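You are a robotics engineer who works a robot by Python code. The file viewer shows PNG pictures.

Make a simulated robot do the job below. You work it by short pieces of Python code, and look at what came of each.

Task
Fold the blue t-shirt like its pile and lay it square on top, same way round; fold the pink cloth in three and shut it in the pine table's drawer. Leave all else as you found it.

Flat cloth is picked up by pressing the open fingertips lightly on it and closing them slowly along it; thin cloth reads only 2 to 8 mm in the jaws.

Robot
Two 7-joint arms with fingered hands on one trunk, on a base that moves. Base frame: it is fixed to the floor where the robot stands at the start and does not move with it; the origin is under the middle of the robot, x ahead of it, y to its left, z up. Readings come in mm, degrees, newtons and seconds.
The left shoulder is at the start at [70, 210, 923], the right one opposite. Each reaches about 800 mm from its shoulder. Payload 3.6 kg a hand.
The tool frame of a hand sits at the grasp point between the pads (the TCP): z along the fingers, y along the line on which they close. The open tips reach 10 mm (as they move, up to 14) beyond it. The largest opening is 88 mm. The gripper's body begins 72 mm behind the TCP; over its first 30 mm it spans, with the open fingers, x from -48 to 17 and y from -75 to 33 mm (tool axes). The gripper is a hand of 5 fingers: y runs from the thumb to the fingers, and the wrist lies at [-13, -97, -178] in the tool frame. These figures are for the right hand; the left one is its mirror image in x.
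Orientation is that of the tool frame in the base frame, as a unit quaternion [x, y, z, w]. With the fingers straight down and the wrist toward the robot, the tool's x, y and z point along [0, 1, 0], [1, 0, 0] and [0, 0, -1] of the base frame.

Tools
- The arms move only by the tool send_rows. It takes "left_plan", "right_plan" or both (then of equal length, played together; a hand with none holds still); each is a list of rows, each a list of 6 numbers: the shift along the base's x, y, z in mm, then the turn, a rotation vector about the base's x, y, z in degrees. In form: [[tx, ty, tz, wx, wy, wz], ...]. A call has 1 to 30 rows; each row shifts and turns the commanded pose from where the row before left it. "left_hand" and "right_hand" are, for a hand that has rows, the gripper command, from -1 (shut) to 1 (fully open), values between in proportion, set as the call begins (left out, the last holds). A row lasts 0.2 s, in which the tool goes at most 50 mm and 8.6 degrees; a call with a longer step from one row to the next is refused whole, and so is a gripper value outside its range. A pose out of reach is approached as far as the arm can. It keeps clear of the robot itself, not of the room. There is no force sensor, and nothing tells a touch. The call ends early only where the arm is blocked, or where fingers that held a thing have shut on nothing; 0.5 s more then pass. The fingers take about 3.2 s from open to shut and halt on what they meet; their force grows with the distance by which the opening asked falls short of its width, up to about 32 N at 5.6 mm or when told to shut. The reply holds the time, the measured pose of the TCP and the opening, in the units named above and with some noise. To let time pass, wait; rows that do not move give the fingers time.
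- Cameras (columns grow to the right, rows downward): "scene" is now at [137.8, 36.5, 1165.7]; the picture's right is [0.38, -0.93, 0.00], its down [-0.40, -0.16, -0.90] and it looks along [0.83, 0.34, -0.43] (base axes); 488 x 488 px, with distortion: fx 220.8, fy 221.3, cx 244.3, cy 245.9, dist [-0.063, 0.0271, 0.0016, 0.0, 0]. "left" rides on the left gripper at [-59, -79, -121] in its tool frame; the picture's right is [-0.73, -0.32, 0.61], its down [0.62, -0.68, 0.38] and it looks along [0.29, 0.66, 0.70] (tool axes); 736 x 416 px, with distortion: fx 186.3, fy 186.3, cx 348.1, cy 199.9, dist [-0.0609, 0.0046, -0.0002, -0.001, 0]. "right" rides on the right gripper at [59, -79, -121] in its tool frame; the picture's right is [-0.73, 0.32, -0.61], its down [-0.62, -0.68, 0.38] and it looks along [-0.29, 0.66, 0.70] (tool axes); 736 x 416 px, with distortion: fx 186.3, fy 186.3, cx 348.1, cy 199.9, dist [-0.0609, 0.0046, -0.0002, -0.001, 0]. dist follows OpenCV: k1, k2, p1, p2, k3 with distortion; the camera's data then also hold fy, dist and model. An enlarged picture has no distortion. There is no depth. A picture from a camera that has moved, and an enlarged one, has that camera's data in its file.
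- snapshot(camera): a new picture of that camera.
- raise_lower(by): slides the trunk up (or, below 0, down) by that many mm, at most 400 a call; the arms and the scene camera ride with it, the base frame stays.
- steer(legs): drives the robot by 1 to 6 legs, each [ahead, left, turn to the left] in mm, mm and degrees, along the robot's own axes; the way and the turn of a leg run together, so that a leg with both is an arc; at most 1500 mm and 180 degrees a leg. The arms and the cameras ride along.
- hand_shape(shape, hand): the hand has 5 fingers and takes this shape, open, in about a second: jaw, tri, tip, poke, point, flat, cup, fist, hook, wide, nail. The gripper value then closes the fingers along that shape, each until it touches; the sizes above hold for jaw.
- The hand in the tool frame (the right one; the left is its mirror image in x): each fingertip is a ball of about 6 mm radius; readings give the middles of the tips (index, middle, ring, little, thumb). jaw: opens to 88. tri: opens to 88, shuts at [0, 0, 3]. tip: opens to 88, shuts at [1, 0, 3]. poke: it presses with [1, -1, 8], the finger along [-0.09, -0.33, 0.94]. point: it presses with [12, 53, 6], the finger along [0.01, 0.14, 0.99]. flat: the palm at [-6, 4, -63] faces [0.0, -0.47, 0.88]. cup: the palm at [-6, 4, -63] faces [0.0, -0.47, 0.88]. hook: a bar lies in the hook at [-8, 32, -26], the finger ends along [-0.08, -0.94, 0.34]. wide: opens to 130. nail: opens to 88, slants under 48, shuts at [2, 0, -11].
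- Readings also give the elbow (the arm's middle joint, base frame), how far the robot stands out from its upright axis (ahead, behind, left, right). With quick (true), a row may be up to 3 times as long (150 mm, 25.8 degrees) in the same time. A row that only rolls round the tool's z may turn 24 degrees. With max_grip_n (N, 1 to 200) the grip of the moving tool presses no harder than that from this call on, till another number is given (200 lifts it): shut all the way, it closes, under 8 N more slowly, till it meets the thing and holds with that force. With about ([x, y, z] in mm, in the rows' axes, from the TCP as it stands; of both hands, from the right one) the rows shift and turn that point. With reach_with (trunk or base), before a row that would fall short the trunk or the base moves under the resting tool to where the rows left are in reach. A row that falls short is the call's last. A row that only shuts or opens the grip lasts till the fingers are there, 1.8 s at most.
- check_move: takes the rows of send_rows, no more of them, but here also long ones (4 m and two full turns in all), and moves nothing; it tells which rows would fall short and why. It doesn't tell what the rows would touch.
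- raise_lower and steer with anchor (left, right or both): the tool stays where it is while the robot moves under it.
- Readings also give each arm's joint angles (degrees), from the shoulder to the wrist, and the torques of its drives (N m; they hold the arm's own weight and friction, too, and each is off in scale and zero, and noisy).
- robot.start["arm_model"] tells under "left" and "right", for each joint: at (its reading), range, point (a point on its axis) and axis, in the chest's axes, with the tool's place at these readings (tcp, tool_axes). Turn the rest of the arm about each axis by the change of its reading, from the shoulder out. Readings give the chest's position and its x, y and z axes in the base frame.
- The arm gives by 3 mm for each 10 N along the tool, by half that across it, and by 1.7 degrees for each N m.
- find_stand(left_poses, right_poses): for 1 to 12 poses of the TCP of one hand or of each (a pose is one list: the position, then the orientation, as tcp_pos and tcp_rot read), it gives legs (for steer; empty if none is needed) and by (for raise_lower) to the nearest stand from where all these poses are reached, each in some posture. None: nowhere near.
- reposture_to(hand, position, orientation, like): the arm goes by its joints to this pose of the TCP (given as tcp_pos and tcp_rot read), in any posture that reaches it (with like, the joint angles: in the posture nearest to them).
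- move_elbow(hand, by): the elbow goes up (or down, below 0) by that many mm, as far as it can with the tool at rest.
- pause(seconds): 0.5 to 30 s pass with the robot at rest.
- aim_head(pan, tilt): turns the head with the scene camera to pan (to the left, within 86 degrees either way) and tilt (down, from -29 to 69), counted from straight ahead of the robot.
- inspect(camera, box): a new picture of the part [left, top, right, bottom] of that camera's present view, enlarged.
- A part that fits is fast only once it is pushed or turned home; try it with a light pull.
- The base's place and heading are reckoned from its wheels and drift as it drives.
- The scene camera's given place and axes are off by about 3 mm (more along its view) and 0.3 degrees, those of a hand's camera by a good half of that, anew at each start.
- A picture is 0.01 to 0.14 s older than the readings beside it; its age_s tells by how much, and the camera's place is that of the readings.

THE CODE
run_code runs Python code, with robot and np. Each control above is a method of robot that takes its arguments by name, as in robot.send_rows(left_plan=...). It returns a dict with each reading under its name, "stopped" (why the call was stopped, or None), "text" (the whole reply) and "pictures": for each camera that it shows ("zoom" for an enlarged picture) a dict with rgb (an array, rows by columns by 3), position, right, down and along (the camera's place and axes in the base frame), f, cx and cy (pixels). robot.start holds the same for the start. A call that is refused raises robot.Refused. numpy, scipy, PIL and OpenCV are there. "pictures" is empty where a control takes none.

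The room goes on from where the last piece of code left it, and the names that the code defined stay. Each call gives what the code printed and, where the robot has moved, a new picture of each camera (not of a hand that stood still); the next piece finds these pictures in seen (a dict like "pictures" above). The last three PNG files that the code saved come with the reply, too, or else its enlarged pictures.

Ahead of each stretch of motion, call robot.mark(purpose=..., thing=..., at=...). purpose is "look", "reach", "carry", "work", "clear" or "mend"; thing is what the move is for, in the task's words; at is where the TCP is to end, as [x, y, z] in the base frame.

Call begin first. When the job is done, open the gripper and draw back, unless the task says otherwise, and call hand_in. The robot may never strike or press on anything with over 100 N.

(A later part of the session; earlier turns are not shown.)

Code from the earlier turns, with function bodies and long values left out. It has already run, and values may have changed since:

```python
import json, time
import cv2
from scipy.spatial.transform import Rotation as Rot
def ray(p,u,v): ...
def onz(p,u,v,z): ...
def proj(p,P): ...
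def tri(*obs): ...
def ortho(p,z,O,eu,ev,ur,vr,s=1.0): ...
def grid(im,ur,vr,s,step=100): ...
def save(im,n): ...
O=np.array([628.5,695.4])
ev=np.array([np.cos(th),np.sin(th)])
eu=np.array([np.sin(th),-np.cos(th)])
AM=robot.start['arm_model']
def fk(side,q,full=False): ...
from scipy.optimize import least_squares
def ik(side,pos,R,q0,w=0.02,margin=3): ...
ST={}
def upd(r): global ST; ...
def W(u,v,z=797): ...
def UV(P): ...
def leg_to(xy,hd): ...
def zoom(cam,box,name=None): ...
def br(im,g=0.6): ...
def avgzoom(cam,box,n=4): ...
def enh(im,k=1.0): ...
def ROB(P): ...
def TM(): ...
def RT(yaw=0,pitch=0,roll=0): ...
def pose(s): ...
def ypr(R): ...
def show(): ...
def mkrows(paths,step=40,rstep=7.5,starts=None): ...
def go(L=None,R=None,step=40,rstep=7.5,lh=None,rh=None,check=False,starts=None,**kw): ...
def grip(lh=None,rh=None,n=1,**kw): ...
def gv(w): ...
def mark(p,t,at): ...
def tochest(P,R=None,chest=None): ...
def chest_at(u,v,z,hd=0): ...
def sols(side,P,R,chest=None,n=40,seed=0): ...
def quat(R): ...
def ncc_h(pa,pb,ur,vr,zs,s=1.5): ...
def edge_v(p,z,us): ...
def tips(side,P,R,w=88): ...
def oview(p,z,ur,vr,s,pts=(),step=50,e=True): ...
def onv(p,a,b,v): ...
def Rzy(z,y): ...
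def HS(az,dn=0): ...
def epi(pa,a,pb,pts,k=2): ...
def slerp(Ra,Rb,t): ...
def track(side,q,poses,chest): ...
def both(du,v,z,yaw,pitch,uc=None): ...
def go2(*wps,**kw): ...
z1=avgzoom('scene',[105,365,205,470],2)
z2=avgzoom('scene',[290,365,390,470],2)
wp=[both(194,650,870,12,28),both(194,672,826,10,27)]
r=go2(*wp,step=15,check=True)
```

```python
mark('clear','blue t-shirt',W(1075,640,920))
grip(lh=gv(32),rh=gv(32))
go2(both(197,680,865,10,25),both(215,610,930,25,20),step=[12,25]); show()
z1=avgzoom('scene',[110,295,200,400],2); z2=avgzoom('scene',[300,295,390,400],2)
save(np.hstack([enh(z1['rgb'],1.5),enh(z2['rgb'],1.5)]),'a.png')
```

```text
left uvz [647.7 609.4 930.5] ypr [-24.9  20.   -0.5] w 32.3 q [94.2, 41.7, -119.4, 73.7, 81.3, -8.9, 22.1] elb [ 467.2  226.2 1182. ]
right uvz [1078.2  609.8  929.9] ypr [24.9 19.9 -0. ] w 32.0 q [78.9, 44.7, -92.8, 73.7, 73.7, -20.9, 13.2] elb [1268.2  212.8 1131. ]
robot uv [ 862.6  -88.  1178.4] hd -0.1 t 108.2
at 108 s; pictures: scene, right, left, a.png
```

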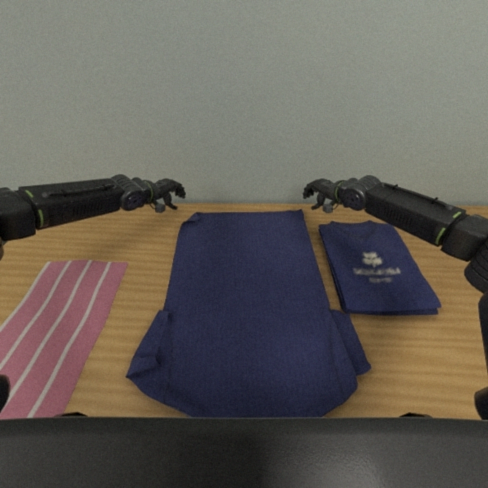

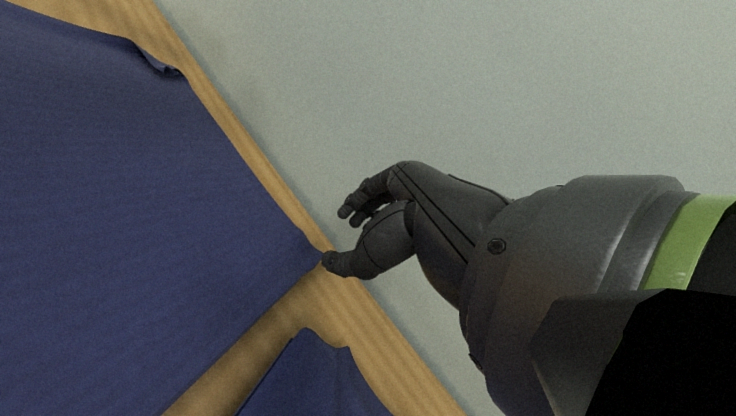

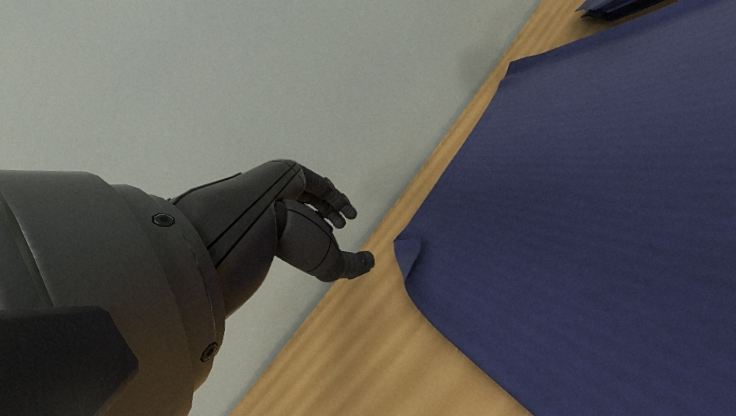

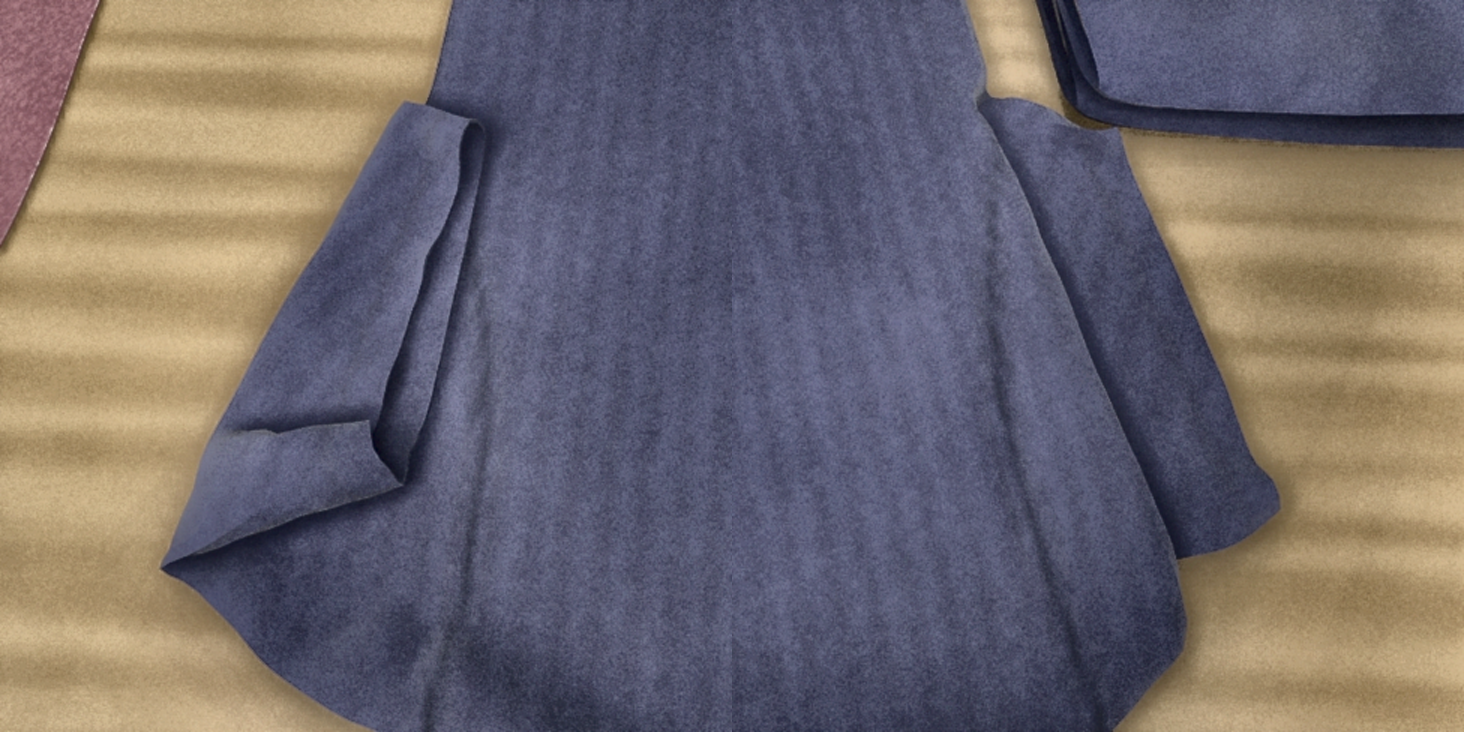

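```python
def mosaic(cam,z,ur,vr,s=0.7,tile=130,ref=None):
    ref=ref or robot.snapshot(camera=cam)['pictures'][cam]
    us=np.arange(ur[0],ur[1],s); vs=np.arange(vr[1],vr[0],-s); U,V=np.meshgrid(us,vs)
    P=np.stack([O[0]+U*eu[0]+V*ev[0],O[1]+U*eu[1]+V*ev[1],np.full(U.shape,float(z))],-1).reshape(-1,3)
    uv=proj(ref,P).reshape(U.shape+(2,)); H,Wd=ref['rgb'].shape[:2]
    ok=(uv[...,0]>=0)&(uv[...,0]<Wd)&(uv[...,1]>=0)&(uv[...,1]<H)
    out=np.zeros(U.shape+(3,),np.uint8)
    x0,x1,y0,y1=uv[ok][:,0].min(),uv[ok][:,0].max(),uv[ok][:,1].min(),uv[ok][:,1].max()
    nx=max(1,int(round((x1-x0)/tile))); ny=max(1,int(round((y1-y0)/tile)))
    xs=np.linspace(x0,x1,nx+1); ys=np.linspace(y0,y1,ny+1); means=None
    for i in range(nx):
        for j in range(ny):
            m=ok&(uv[...,0]>=xs[i])&(uv[...,0]<=xs[i+1])&(uv[...,1]>=ys[j])&(uv[...,1]<=ys[j+1])
            if m.sum()<20: continue
            zz=zoom(cam,[max(0,xs[i]-6),max(0,ys[j]-6),min(Wd,xs[i+1]+6),min(H,ys[j+1]+6)])
            q=proj(zz,P).astype(np.float32).reshape(U.shape+(2,))
            im=cv2.remap(np.ascontiguousarray(zz['rgb']),q[...,0],q[...,1],cv2.INTER_LINEAR)
            out[m]=im[m]
    return out
def top(z,ur,vr,s=0.7,name='a.png',pts=(),cam='scene',step=50,tile=130):
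    im=grid(br(mosaic(cam,z,ur,vr,s,tile),0.6),ur,vr,s,step)
    for q in pts:
        q=UV(q); cv2.circle(im,(int((q[0]-ur[0])/s),int((vr[1]-q[1])/s)),max(2,int(6/s)),(255,0,0),1)
    save(im,name)
top(808,(480,1450),(20,780),0.7)
z=zoom('left',[370,200,460,320]); save(enh(z['rgb'],1.5),'b.png')
```

```text
at 108 s; pictures: a.png, b.png
```

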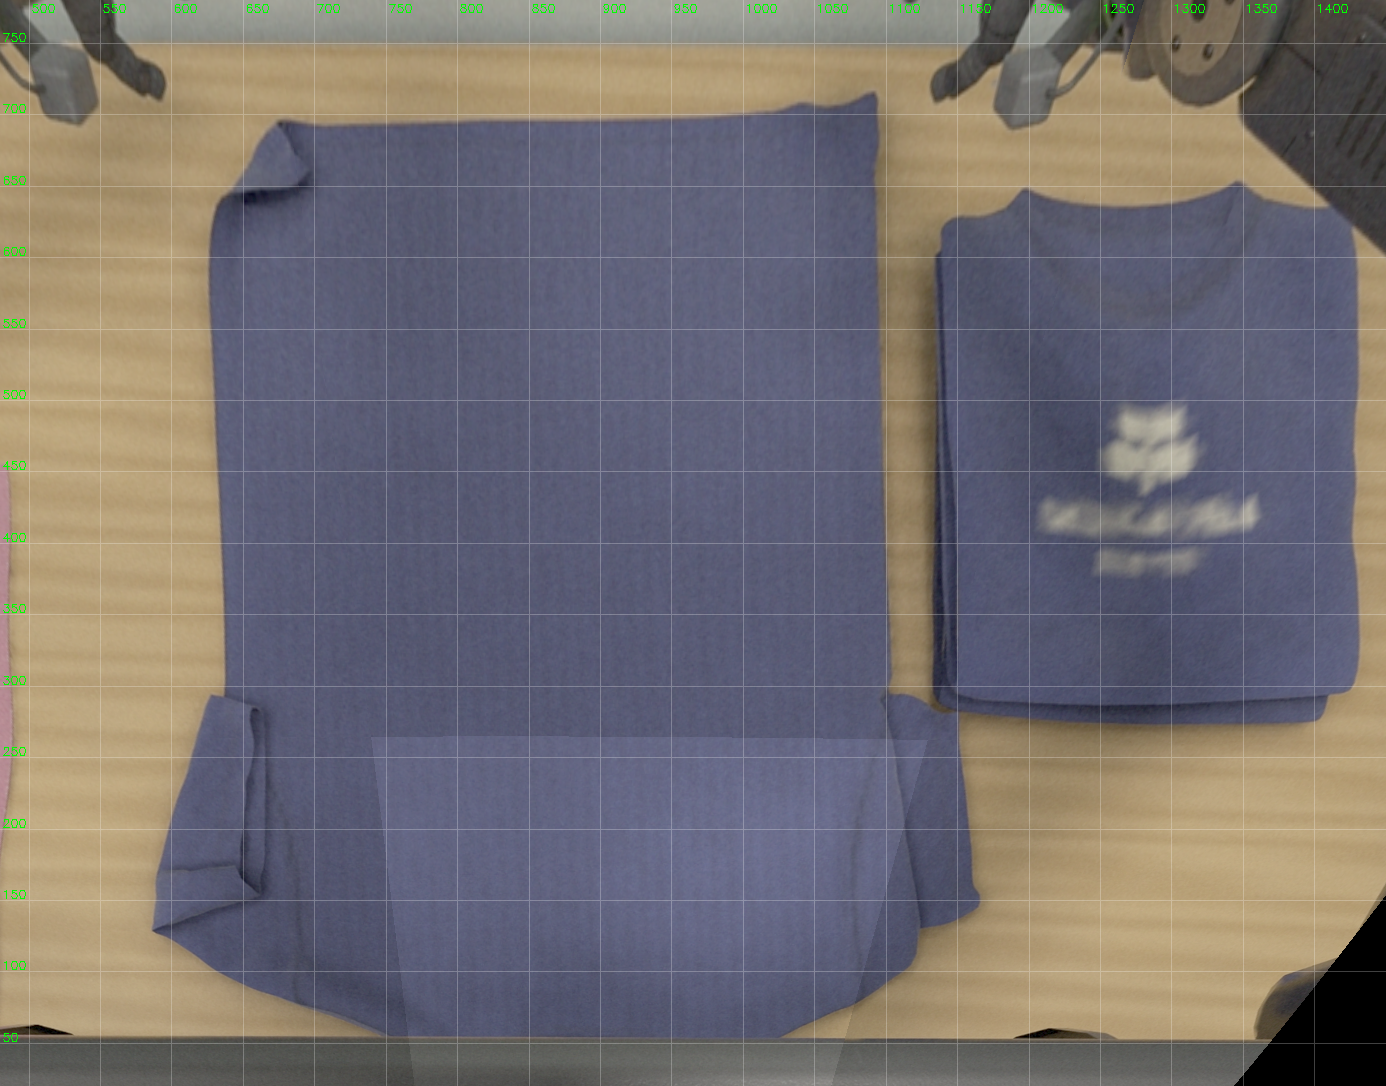

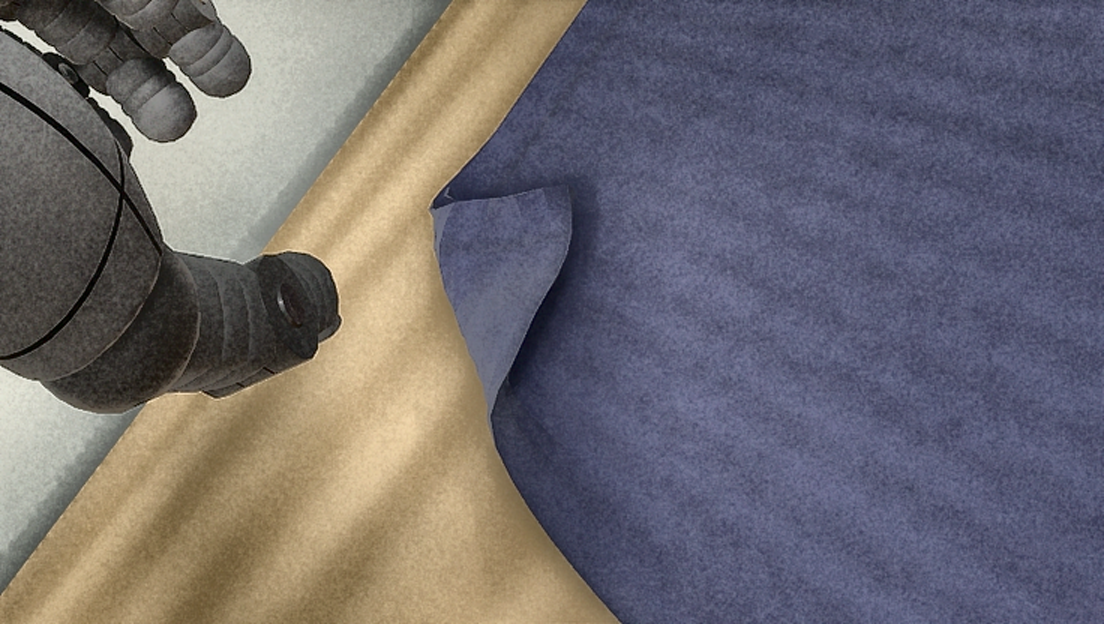

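```python
import itertools
RG=np.array(AM['left']['range']); MID=RG.mean(1); HALF=(RG[:,1]-RG[:,0])/2
def ikc(side,p,Rc,q0):
    def f(x):
        T,Rt=fk(side,x); return np.r_[T-p,Rot.from_matrix(Rt@Rc.T).as_rotvec()*300,4*((x-MID)/HALF)**5,0.01*(x-q0)]
    s=least_squares(f,np.clip(q0,RG[:,0]+1,RG[:,1]-1),bounds=(RG[:,0],RG[:,1]),max_nfev=25)
    return s.x,np.linalg.norm(s.fun[:6])
def armpts(side,q):
    T,Rt,pts,ax=fk(side,q,True); return np.vstack([np.linspace(pts[1],pts[3],5)[2:],np.linspace(pts[3],pts[5],6),np.linspace(pts[5],T,5),[T+Rt@np.array([59 if side=='right' else -59,-79,-121])]])
def evalst(st,Lp,Rp,verbose=False):
    ch=chest_at(*st); q={'left':np.array([55,40,-70,80,60,-40,10.]),'right':np.array([55,40,-70,80,60,-40,10.])}
    worst=0;lim=0;dmin=1e9;cmin=1e9
    for a,b in zip(Lp,Rp):
        pts={}
        for s,(P,R) in(('left',a),('right',b)):
            p,Rc=tochest(P,R,ch); q[s],e=ikc(s,p,Rc,q[s]); worst=max(worst,e); lim=max(lim,np.abs((q[s]-MID)/HALF).max()); pts[s]=armpts(s,q[s])
            d=np.maximum(0,np.maximum(np.array([-150,-170,-200])-pts[s][3:],pts[s][3:]-np.array([145,170,80]))); cmin=min(cmin,np.linalg.norm(d,axis=1).min())
            if verbose: print(s,q[s].round(),round(e,1))
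        dmin=min(dmin,np.linalg.norm(pts['left'][:,None]-pts['right'][None],axis=2).min())
    return round(worst,1),round(lim,2),round(dmin),round(cmin)
t0=time.time()
Lp=[(W(1080,625,812),RT(-85,0,0)),(W(1000,625,880),RT(-85,20)),(W(930,625,822),RT(-85,35))]
print(ypr(RT(-85,0,20)),(TM().T@RT(-85,0,20))[:,2])
res=[]
for nm,Rp in [('y+75',[(W(1150,175,812),RT(70)),(W(1000,175,990),RT(80)),(W(815,175,825),RT(85,-10))]),('y-75',[(W(1150,175,812),RT(-80)),(W(1000,175,990),RT(-75,5)),(W(815,175,825),RT(-70,10))])]:
    for st in itertools.product((680,780),(-70,),(1130,1220),(-30,-45)):
        print(nm,st,evalst(st,Lp,Rp))
print(time.time()-t0)
```

```text
[-85.   0.  20.] [-0.   0.3 -0.9]
y+75 (680, -70, 1130, -30) (np.float64(97.8), np.float64(0.87), 285, 105)
y+75 (680, -70, 1130, -45) (np.float64(50.7), np.float64(0.87), 292, 115)
y+75 (680, -70, 1220, -30) (np.float64(120.2), np.float64(0.87), 296, 122)
y+75 (680, -70, 1220, -45) (np.float64(73.7), np.float64(0.87), 284, 131)
y+75 (780, -70, 1130, -30) (np.float64(46.5), np.float64(0.87), 246, 55)
y+75 (780, -70, 1130, -45) (np.float64(2.6), np.float64(0.84), 237, 44)
y+75 (780, -70, 1220, -30) (np.float64(69.4), np.float64(0.87), 247, 83)
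y+75 (780, -70, 1220, -45) (np.float64(26.2), np.float64(0.87), 238, 76)
y-75 (680, -70, 1130, -30) (np.float64(97.8), np.float64(1.0), 160, 71)
y-75 (680, -70, 1130, -45) (np.float64(55.8), np.float64(1.0), 188, 48)
y-75 (680, -70, 1220, -30) (np.float64(120.2), np.float64(1.0), 193, 89)
y-75 (680, -70, 1220, -45) (np.float64(73.7), np.float64(1.0), 220, 63)
y-75 (780, -70, 1130, -30) (np.float64(89.5), np.float64(1.0), 156, 54)
y-75 (780, -70, 1130, -45) (np.float64(118.1), np.float64(1.0), 179, 29)
y-75 (780, -70, 1220, -30) (np.float64(101.0), np.float64(1.0), 188, 68)
y-75 (780, -70, 1220, -45) (np.float64(126.7), np.float64(1.0), 206, 41)
2.70802640914917
at 108 s; pictures: none, as the robot has not moved
```

```python
Lp=[(W(1080,630,812),RT(-85,0,15)),(W(1000,630,880),RT(-85,20,15)),(W(930,630,822),RT(-85,35,15))]
Rp=[(W(1150,175,812),RT(70)),(W(1000,175,990),RT(80)),(W(820,175,825),RT(80,-10))]
for st in itertools.product((730,760),(-85,),(1140,1180),(-45,-52)):
    print(st,evalst(st,Lp,Rp))
evalst((750,-85,1160,-48),Lp,Rp,True)
```

```text
(730, -85, 1140, -45) (np.float64(12.5), np.float64(0.86), 276, 87)
(730, -85, 1140, -52) (np.float64(0.1), np.float64(0.81), 270, 80)
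(730, -85, 1180, -45) (np.float64(22.7), np.float64(0.87), 281, 90)
(730, -85, 1180, -52) (np.float64(3.1), np.float64(0.84), 271, 83)
(760, -85, 1140, -45) (np.float64(0.1), np.float64(0.77), 259, 66)
(760, -85, 1140, -52) (np.float64(0.2), np.float64(0.82), 254, 57)
(760, -85, 1180, -45) (np.float64(7.8), np.float64(0.86), 261, 69)
(760, -85, 1180, -52) (np.float64(0.0), np.float64(0.81), 250, 61)
left [ 67.  21. -57.  20.  82. -43. -57.] 0.3
right [ 75.  32. -98.  81. 118. -62. -83.] 0.0
left [ 45.  51. -41.  69.  87. -35. -47.] 0.0
right [ 97.  27. -97. 108. 126. -61. -57.] 0.0
left [ 19.  44. -11.  65. 115. -36. -90.] 0.0
right [  74.   -2. -105.  107.   79.  -56.  -19.] 0.0
at 108 s; pictures: none, as the robot has not moved
```

```python
HD=np.degrees(np.arctan2(ev[1],ev[0]))
mark('reach','blue t-shirt',W(1150,175,812))
upd(robot.steer(legs=[leg_to(W(757,-88),HD-50)])); show()
L=[(W(1080,625,870),RT(-85,0,15))]; R=[(W(1155,175,880),RT(70))]
r=go(L=L,R=R,check=True)
if 'short' not in r['text']:
    go(L=L,R=R,step=30,lh=gv(46),rh=gv(50)); show()
```

```text
left uvz [1156.5  520.7  930.1] ypr [-74.9  20.   -0.4] w 32.3 q [94.0, 41.6, -119.3, 73.7, 80.6, -9.0, 22.7] elb [ 746.4  413.3 1182. ]
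right uvz [1433.   192.   929.7] ypr [-25.1  20.   -0.1] w 32.0 q [78.9, 44.7, -92.8, 73.6, 73.8, -20.9, 13.2] elb [1250.5 -208.7 1131. ]
robot uv [ 755.9  -93.8 1178.4] hd -50.0 t 111.0
13 rows: every row is in reach
left fingertips at the last pose, as now bent (base frame): [[1599.0, -119.0, 865.0], [1611.0, -113.0, 869.0], [1623.0, -108.0, 876.0], [1633.0, -105.0, 889.0], [1584.0, -77.0, 868.0]]
right fingertips at the last pose, as now bent (base frame): [[1192.0, -303.0, 876.0], [1206.0, -303.0, 877.0], [1220.0, -302.0, 880.0], [1233.0, -301.0, 890.0], [1198.0, -348.0, 878.0]]
left uvz [1080.8  626.   869.3] ypr [-84.9   0.1  14.9] w 44.9 q [80.8, 37.4, -102.0, 44.3, 108.7, -33.6, -40.5] elb [ 768.2  403.  1131. ]
right uvz [1155.3  176.3  879.8] ypr [70.  0.  0.] w 49.0 q [74.4, 30.5, -88.1, 83.3, 113.1, -69.9, -75.6] elb [1236.6 -137.3 1104. ]
robot uv [ 756.   -93.7 1178.2] hd -50.0 t 114.8
at 115 s; pictures: scene, right, left
```

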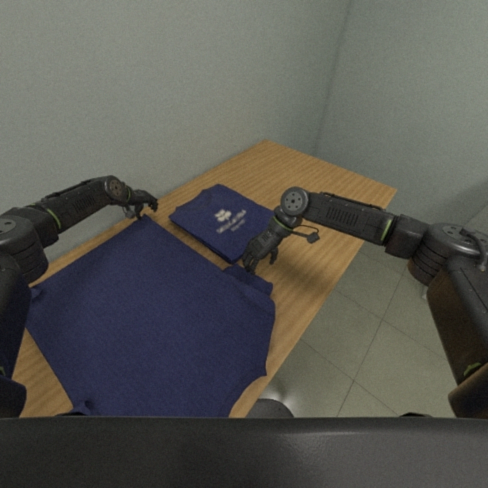

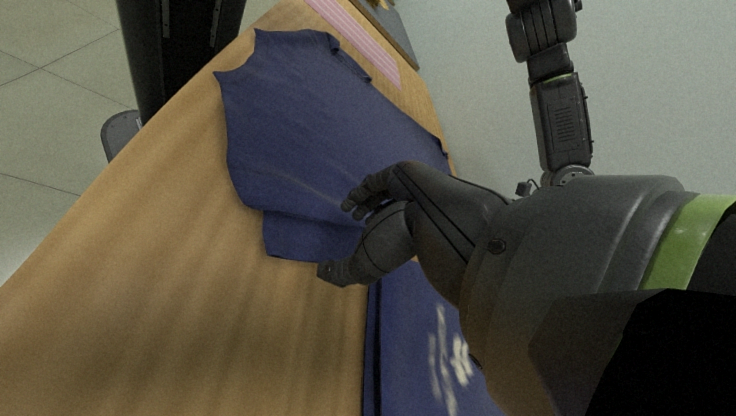

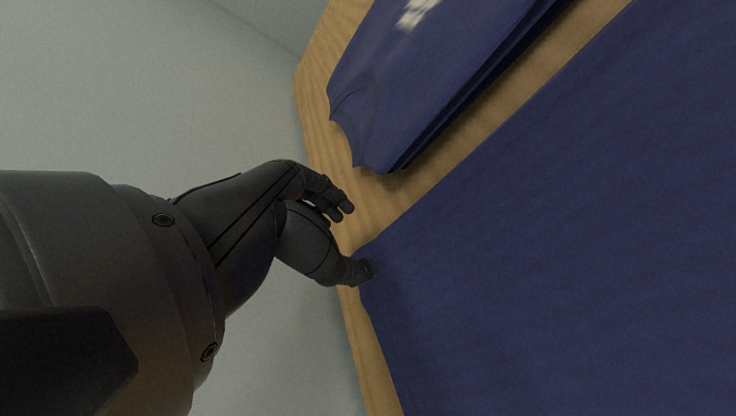

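```python
pts=np.vstack([tips('left',W(1080,625,812),RT(-85,0,15),45),tips('right',W(1155,175,812),RT(70),49)])
top(807,(580,1450),(-30,780),0.8,'a.png',pts)
top(807,(950,1250),(480,760),0.45,'b.png',pts,cam='left',tile=200)
top(807,(750,1250),(-30,330),0.45,'c.png',pts,cam='right',tile=200)
```

```text
at 115 s; pictures: a.png, b.png, c.png
```

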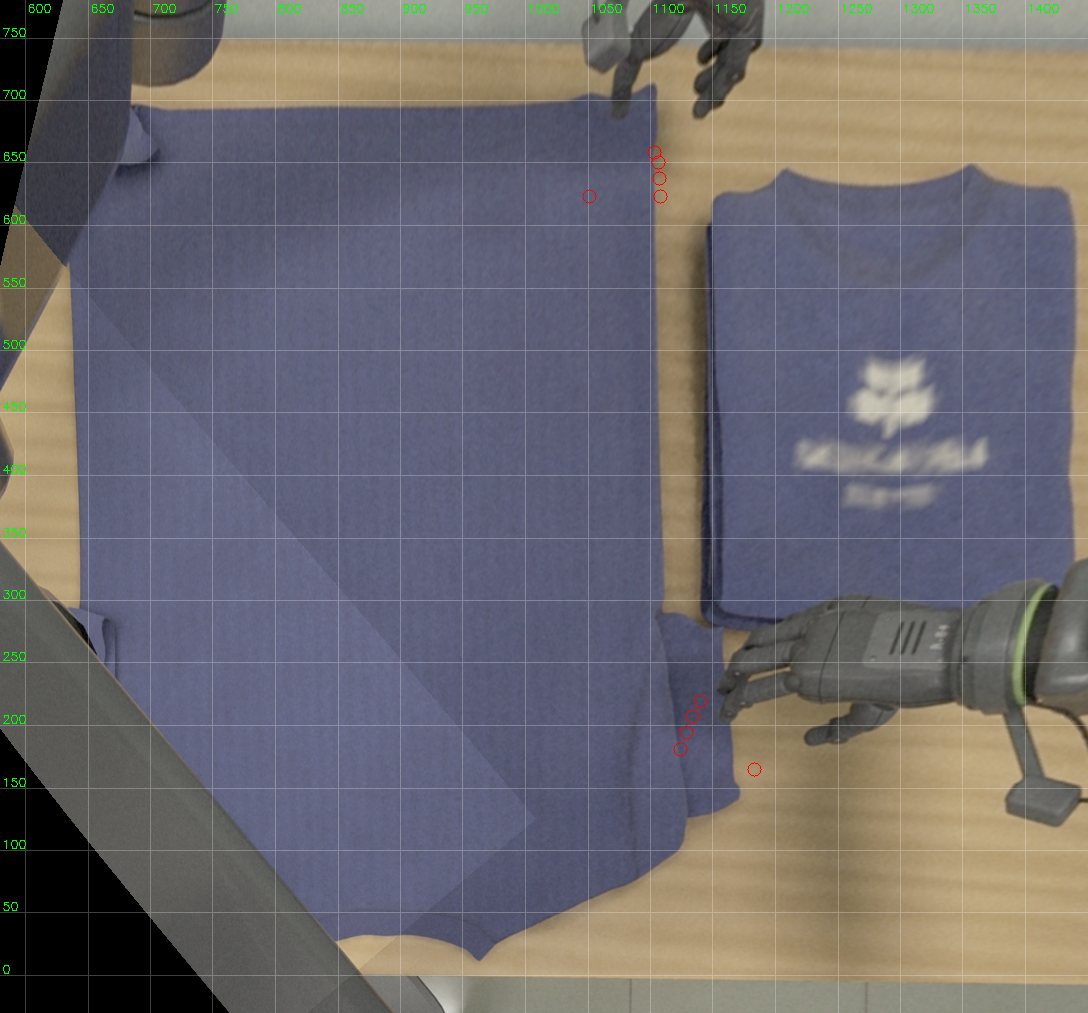

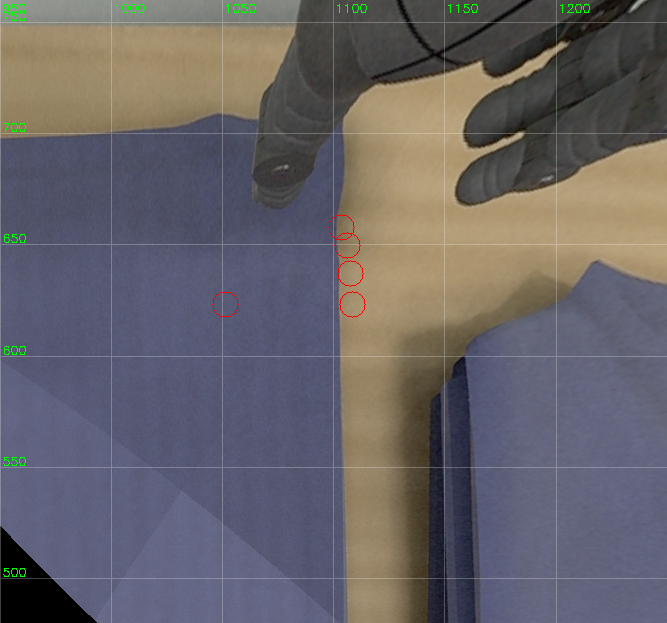

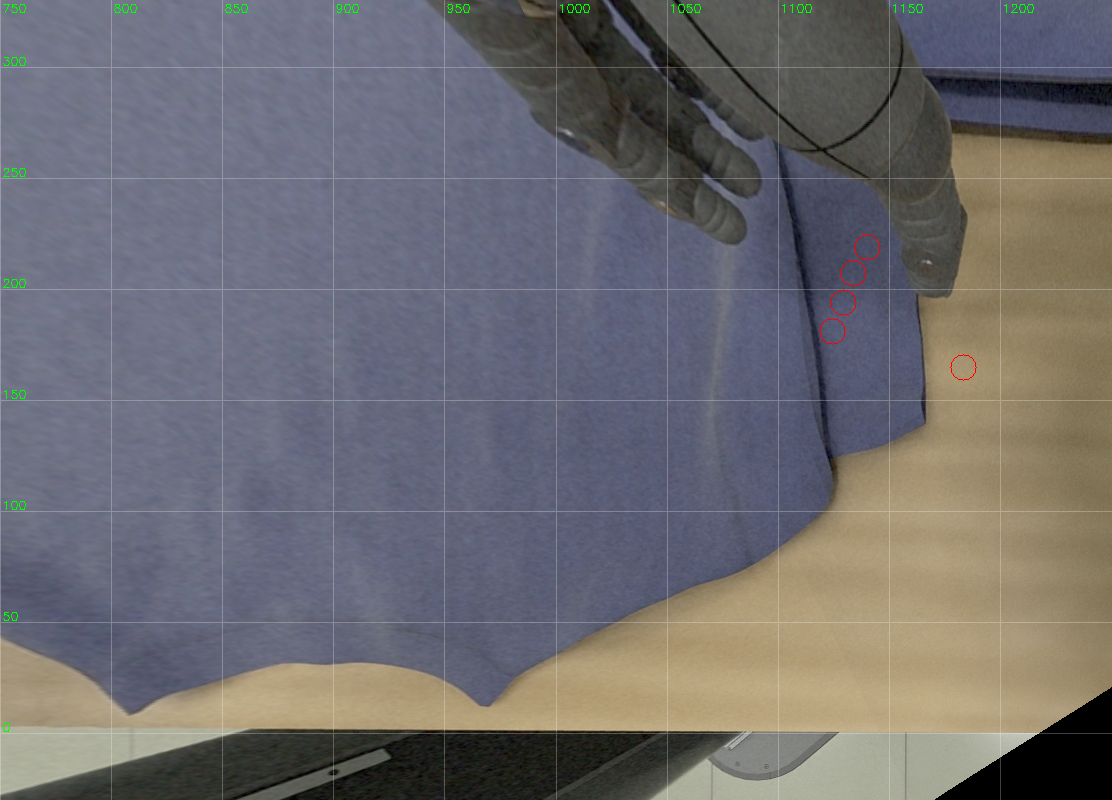

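```python
mark('reach','blue t-shirt',W(1158,160,811))
RL=RT(-85,0,15); RR=RT(78)
go(L=[(W(1092,630,830),RL),(W(1092,630,811),RL)],R=[(W(1158,160,830),RR),(W(1158,160,811),RR)],step=[14,6],lh=gv(37),rh=gv(35)); show()
print(ST['left_joint torques'],ST['right_joint torques'])
def tipz():
    for s in('left','right'):
        p,R=pose(s); print(s,UV(p+np.array(ST[s+'_fingertips'])@R.T).round(1).tolist())
tipz()
z1=zoom('left',[310,180,420,290]); z2=zoom('right',[290,180,400,290]); save(np.vstack([enh(z1['rgb'],1.4),enh(z2['rgb'],1.4)]),'a.png')
```

```text
left uvz [1091.9  629.3  814.8] ypr [-84.9   0.1  14.9] w 38.1 q [71.4, 24.6, -91.0, 19.5, 116.3, -35.7, -60.2] elb [ 822.3  367.8 1085. ]
right uvz [1157.6  159.8  811.8] ypr [77.8  0.2  0.2] w 35.4 q [68.3, 28.0, -90.3, 75.8, 112.2, -71.0, -89.4] elb [1225.2 -130.8 1073. ]
robot uv [ 756.   -93.7 1178.1] hd -50.0 t 117.0
[14.84, 2.14, 2.57, -0.11, 0.31, 0.39, 0.01] [13.11, 0.07, 5.86, 1.91, 0.43, -0.11, 0.08]
left [[1116.0, 626.9, 810.8], [1115.5, 640.8, 814.0], [1114.9, 653.9, 821.4], [1116.2, 663.2, 833.6], [1067.3, 627.5, 813.0]]
right [[1134.5, 159.6, 809.6], [1137.2, 173.1, 809.2], [1138.6, 187.5, 812.4], [1139.5, 201.2, 821.9], [1180.8, 154.7, 809.5]]
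at 117 s; pictures: scene, right, left, a.png
```

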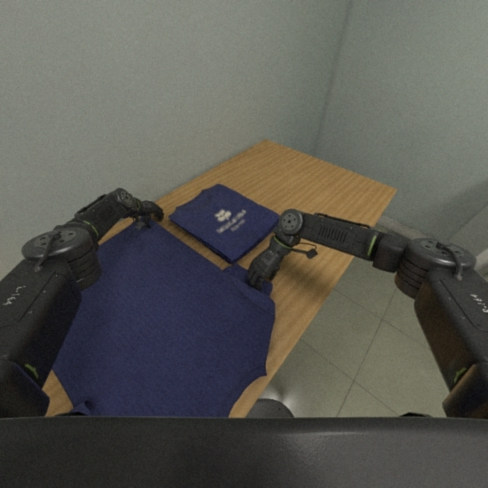

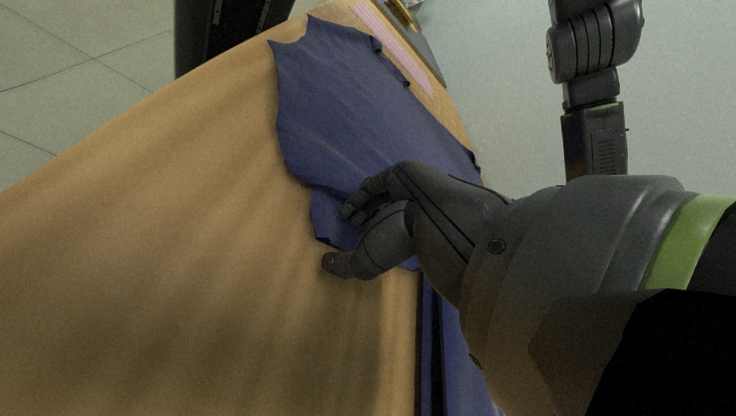

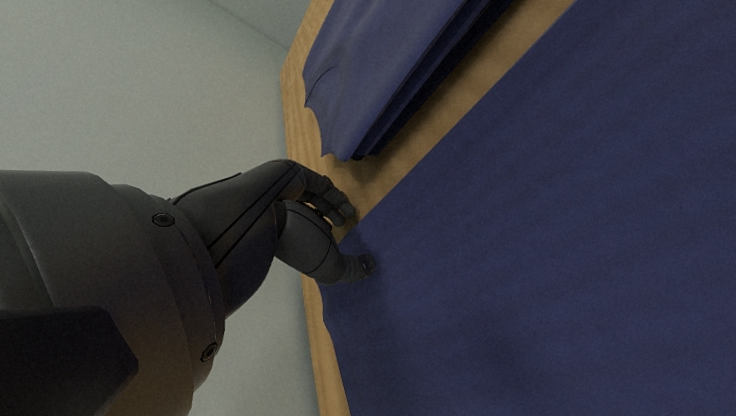

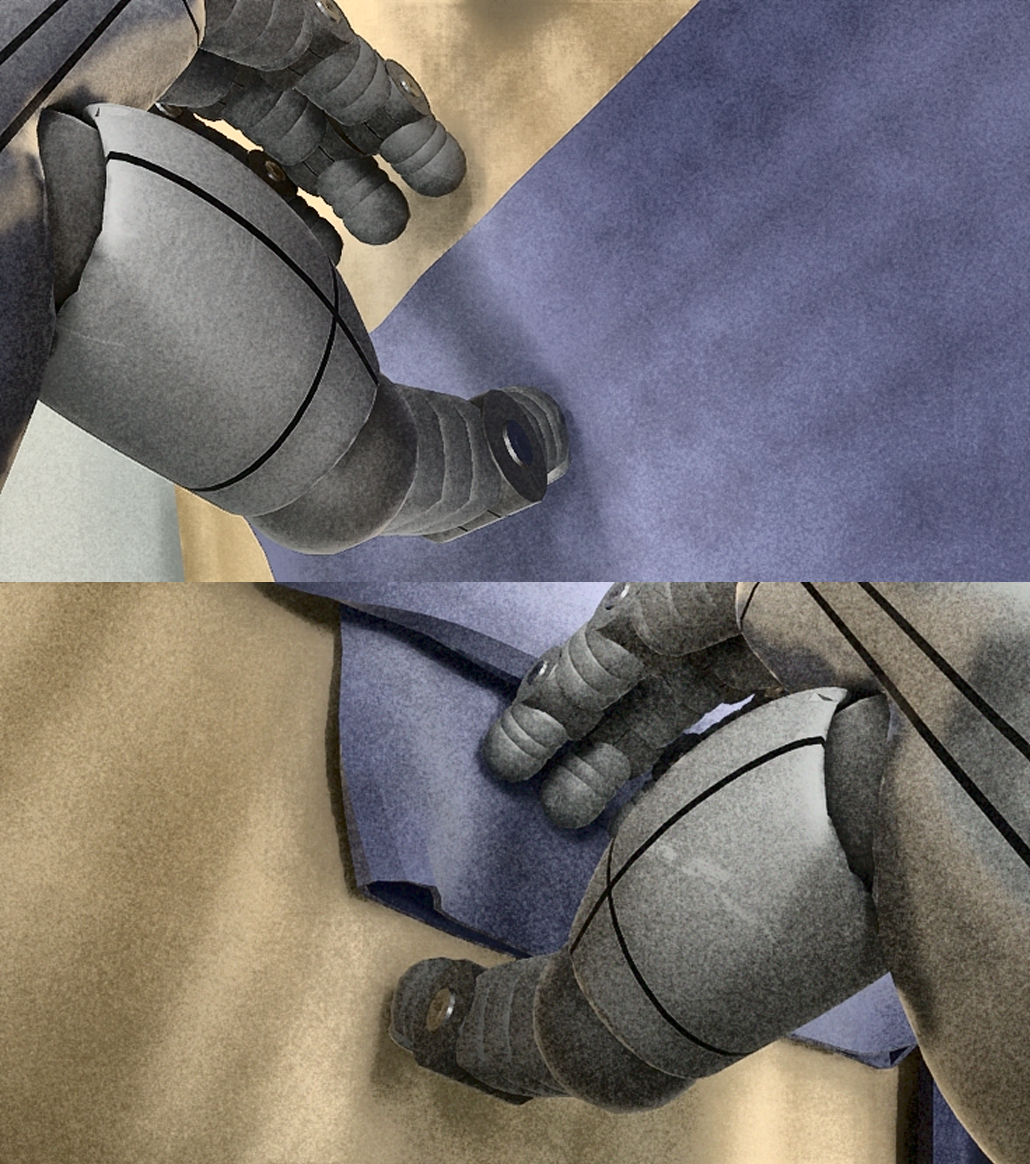

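```python
r=upd(robot.snapshot(camera='left')); print(r['text'][:900])
r=robot.check_move(left_plan=[[0,0,-6,0,0,0]]); print(r['text'])
```

```text
taken
every row is in reach
left fingertips at the last pose, as now bent (base frame): [[1606.0, -130.0, 805.0], [1618.0, -124.0, 809.0], [1630.0, -119.0, 816.0], [1639.0, -117.0, 828.0], [1589.0, -84.0, 808.0]]
at 117 s; pictures: scene
```

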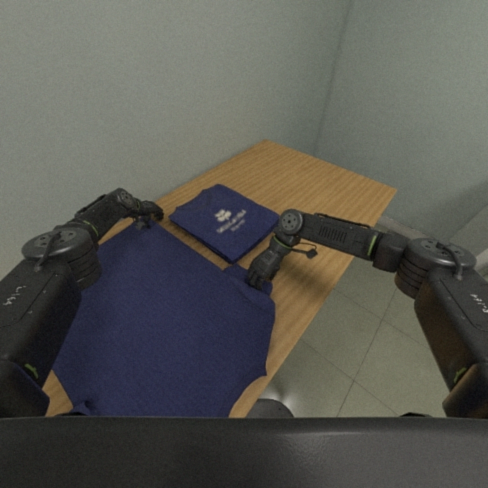

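```python
def d3(du,dv,dz): return [float(x) for x in TM()@np.array([du,dv,dz],float)]+[0,0,0]
mark('reach','blue t-shirt',W(1141,160,812))
upd(robot.send_rows(left_plan=[d3(-17/7,0,1/7)]*7+[[0]*6]*2,right_plan=[d3(-16/7,3/7,0)]*7+[[0]*6]*2,left_hand=-1,right_hand=-1)); show(); tipz()
z1=zoom('left',[310,180,420,290]); z2=zoom('right',[290,180,400,290]); save(np.vstack([enh(z1['rgb'],1.4),enh(z2['rgb'],1.4)]),'a.png')
```

```text
left uvz [1073.8  628.2  816.1] ypr [-84.9   0.1  14.9] w 0.0 q [72.3, 32.9, -94.9, 33.9, 112.0, -32.1, -51.2] elb [ 784.1  388.5 1093. ]
right uvz [1141.1  162.3  812.2] ypr [77.8  0.2  0.1] w 0.0 q [68.0, 27.7, -90.5, 78.5, 111.1, -69.5, -86.6] elb [1223.6 -129.2 1071. ]
robot uv [ 756.   -93.7 1178.1] hd -50.0 t 119.3
left [[1078.2, 623.7, 810.0], [1071.9, 636.4, 813.8], [1069.6, 650.6, 821.4], [1070.9, 659.5, 834.4], [1066.2, 628.4, 812.1]]
right [[1135.9, 158.8, 807.7], [1139.9, 171.8, 808.3], [1147.2, 184.7, 812.4], [1148.9, 198.0, 822.4], [1148.3, 161.3, 808.4]]
at 120 s; pictures: scene, right, left, a.png
```

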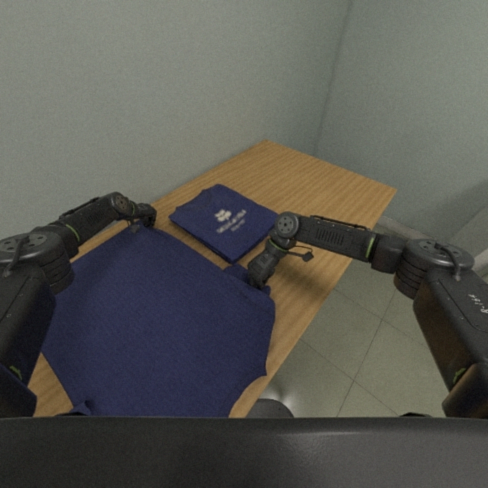

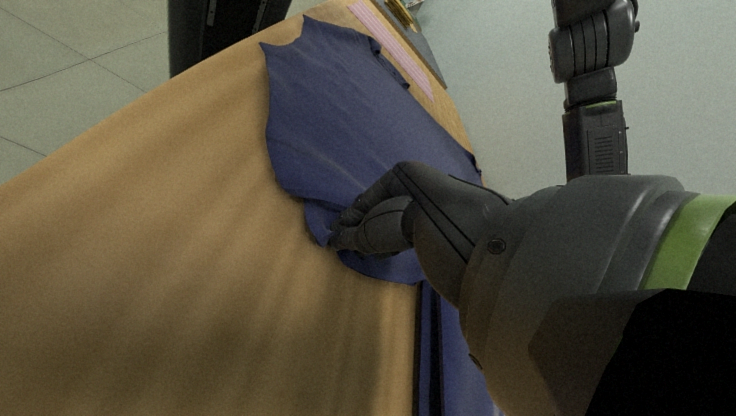

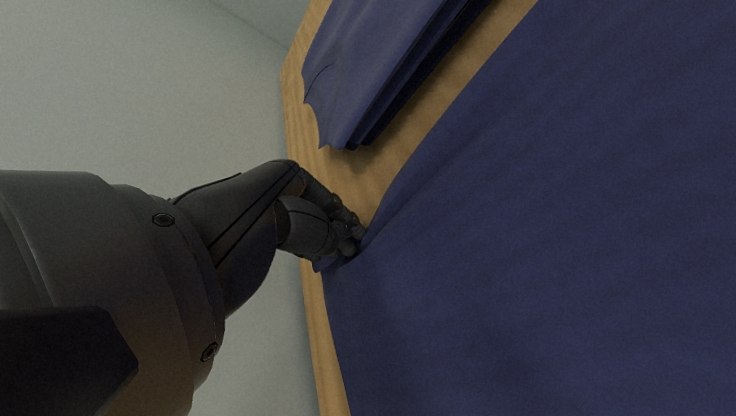

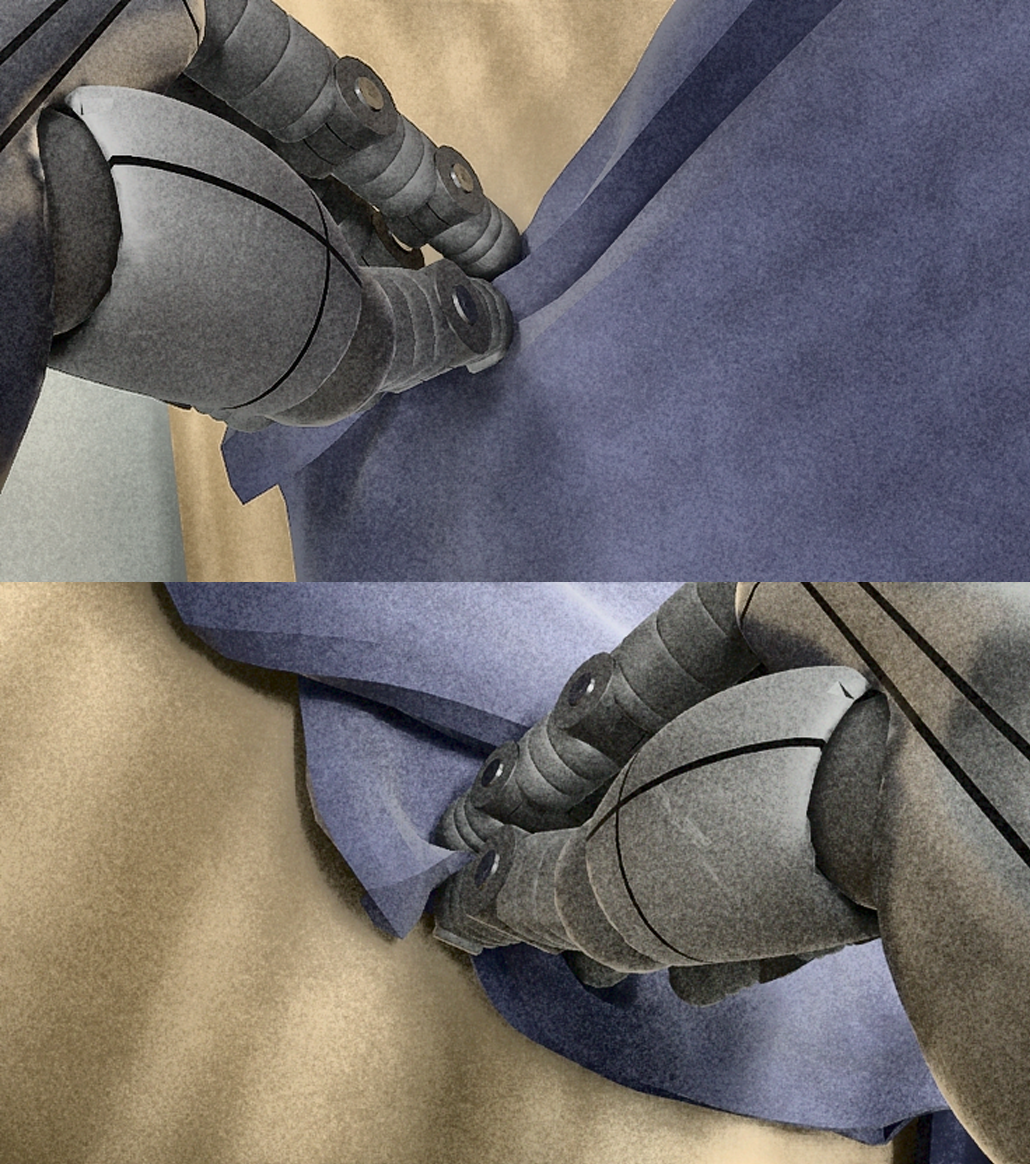

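```python
def arc(uf,v0,v1,r0,r1,th,sg,k=0.88,z0=815):
    t=th/180; r=r0+(r1-r0)*min(1,th/60)
    return W(uf+sg*r*np.cos(np.radians(th)),v0+(v1-v0)*t,z0+k*r*np.sin(np.radians(th)))
Lp=[];Rp=[]
for th_ in (25,50,75,100,125,150):
    t=th_/180
    Lp.append((arc(1006,628,624,68,62,th_,1,0.95,816),RT(-85,38*t,15)))
    Rp.append((arc(1018,162,150,123,203,th_,1,0.85),RT(78+4*t,-10*t)))
r=go(L=Lp,R=Rp,step=28,check=True)
if 'short' not in r['text']:
    mark('work','blue t-shirt',W(815,150,822)); go(L=Lp,R=Rp,step=28); show()
```

```text
20 rows: every row is in reach
left fingertips at the last pose, as now bent (base frame): [[1543.0, 20.0, 842.0], [1550.0, 33.0, 843.0], [1565.0, 36.0, 849.0], [1571.0, 44.0, 862.0], [1549.0, 17.0, 854.0]]
right fingertips at the last pose, as now bent (base frame): [[1061.0, -38.0, 896.0], [1074.0, -35.0, 896.0], [1089.0, -37.0, 901.0], [1101.0, -32.0, 911.0], [1068.0, -47.0, 898.0]]
left uvz [951.9 624.  846.2] ypr [-85.4  31.6  15.1] w 0.0 q [29.4, 60.8, -42.7, 69.1, 148.5, -21.7, -100.5] elb [ 587.1  375.7 1043. ]
right uvz [841.9 152.3 900.4] ypr [81.8 -8.6  0.2] w 0.0 q [89.3, -1.3, -105.8, 114.3, 92.3, -48.8, -19.7] elb [1158.5   13.6 1166. ]
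robot uv [ 756.   -93.7 1177.4] hd -50.0 t 126.8
at 127 s; pictures: scene, right, left
```

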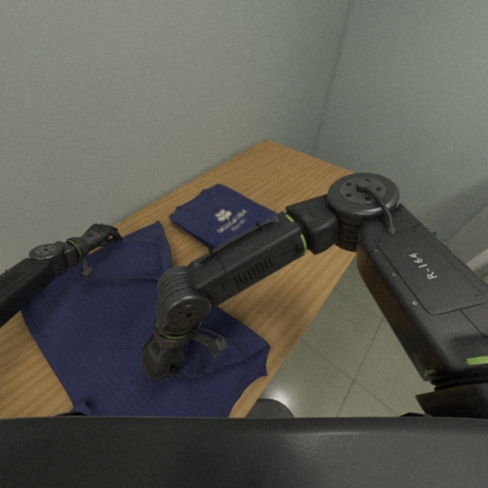

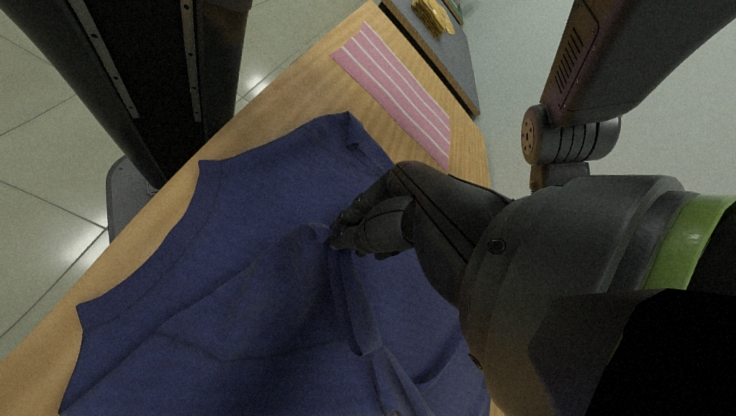

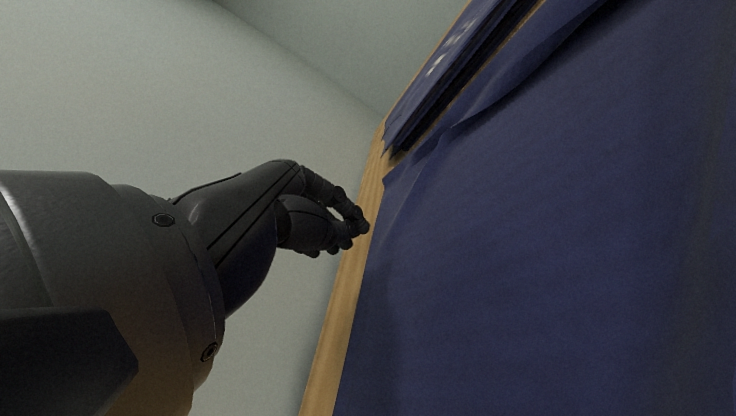

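```python
print(ST['left_fingertips'],ST['right_fingertips'])
top(807,(580,1300),(-30,780),0.8,'a.png')
z=avgzoom('scene',[90,200,200,310],2); save(enh(z['rgb'],2),'b.png')
z=avgzoom('left',[340,0,640,260],2); save(enh(z['rgb'],2),'c.png')
```

```text
[[-9.8, 2.2, 2.1], [8.9, -2.5, -1.2], [23.1, 2.2, 0.9], [35.0, 4.0, -9.2], [-1.4, 5.9, 0.5]] [[6.5, 4.1, 3.9], [-9.1, 3.2, 3.9], [-23.2, -1.2, -0.2], [-36.6, 0.0, -10.3], [0.9, -5.3, 3.9]]
at 127 s; pictures: a.png, b.png, c.png
```

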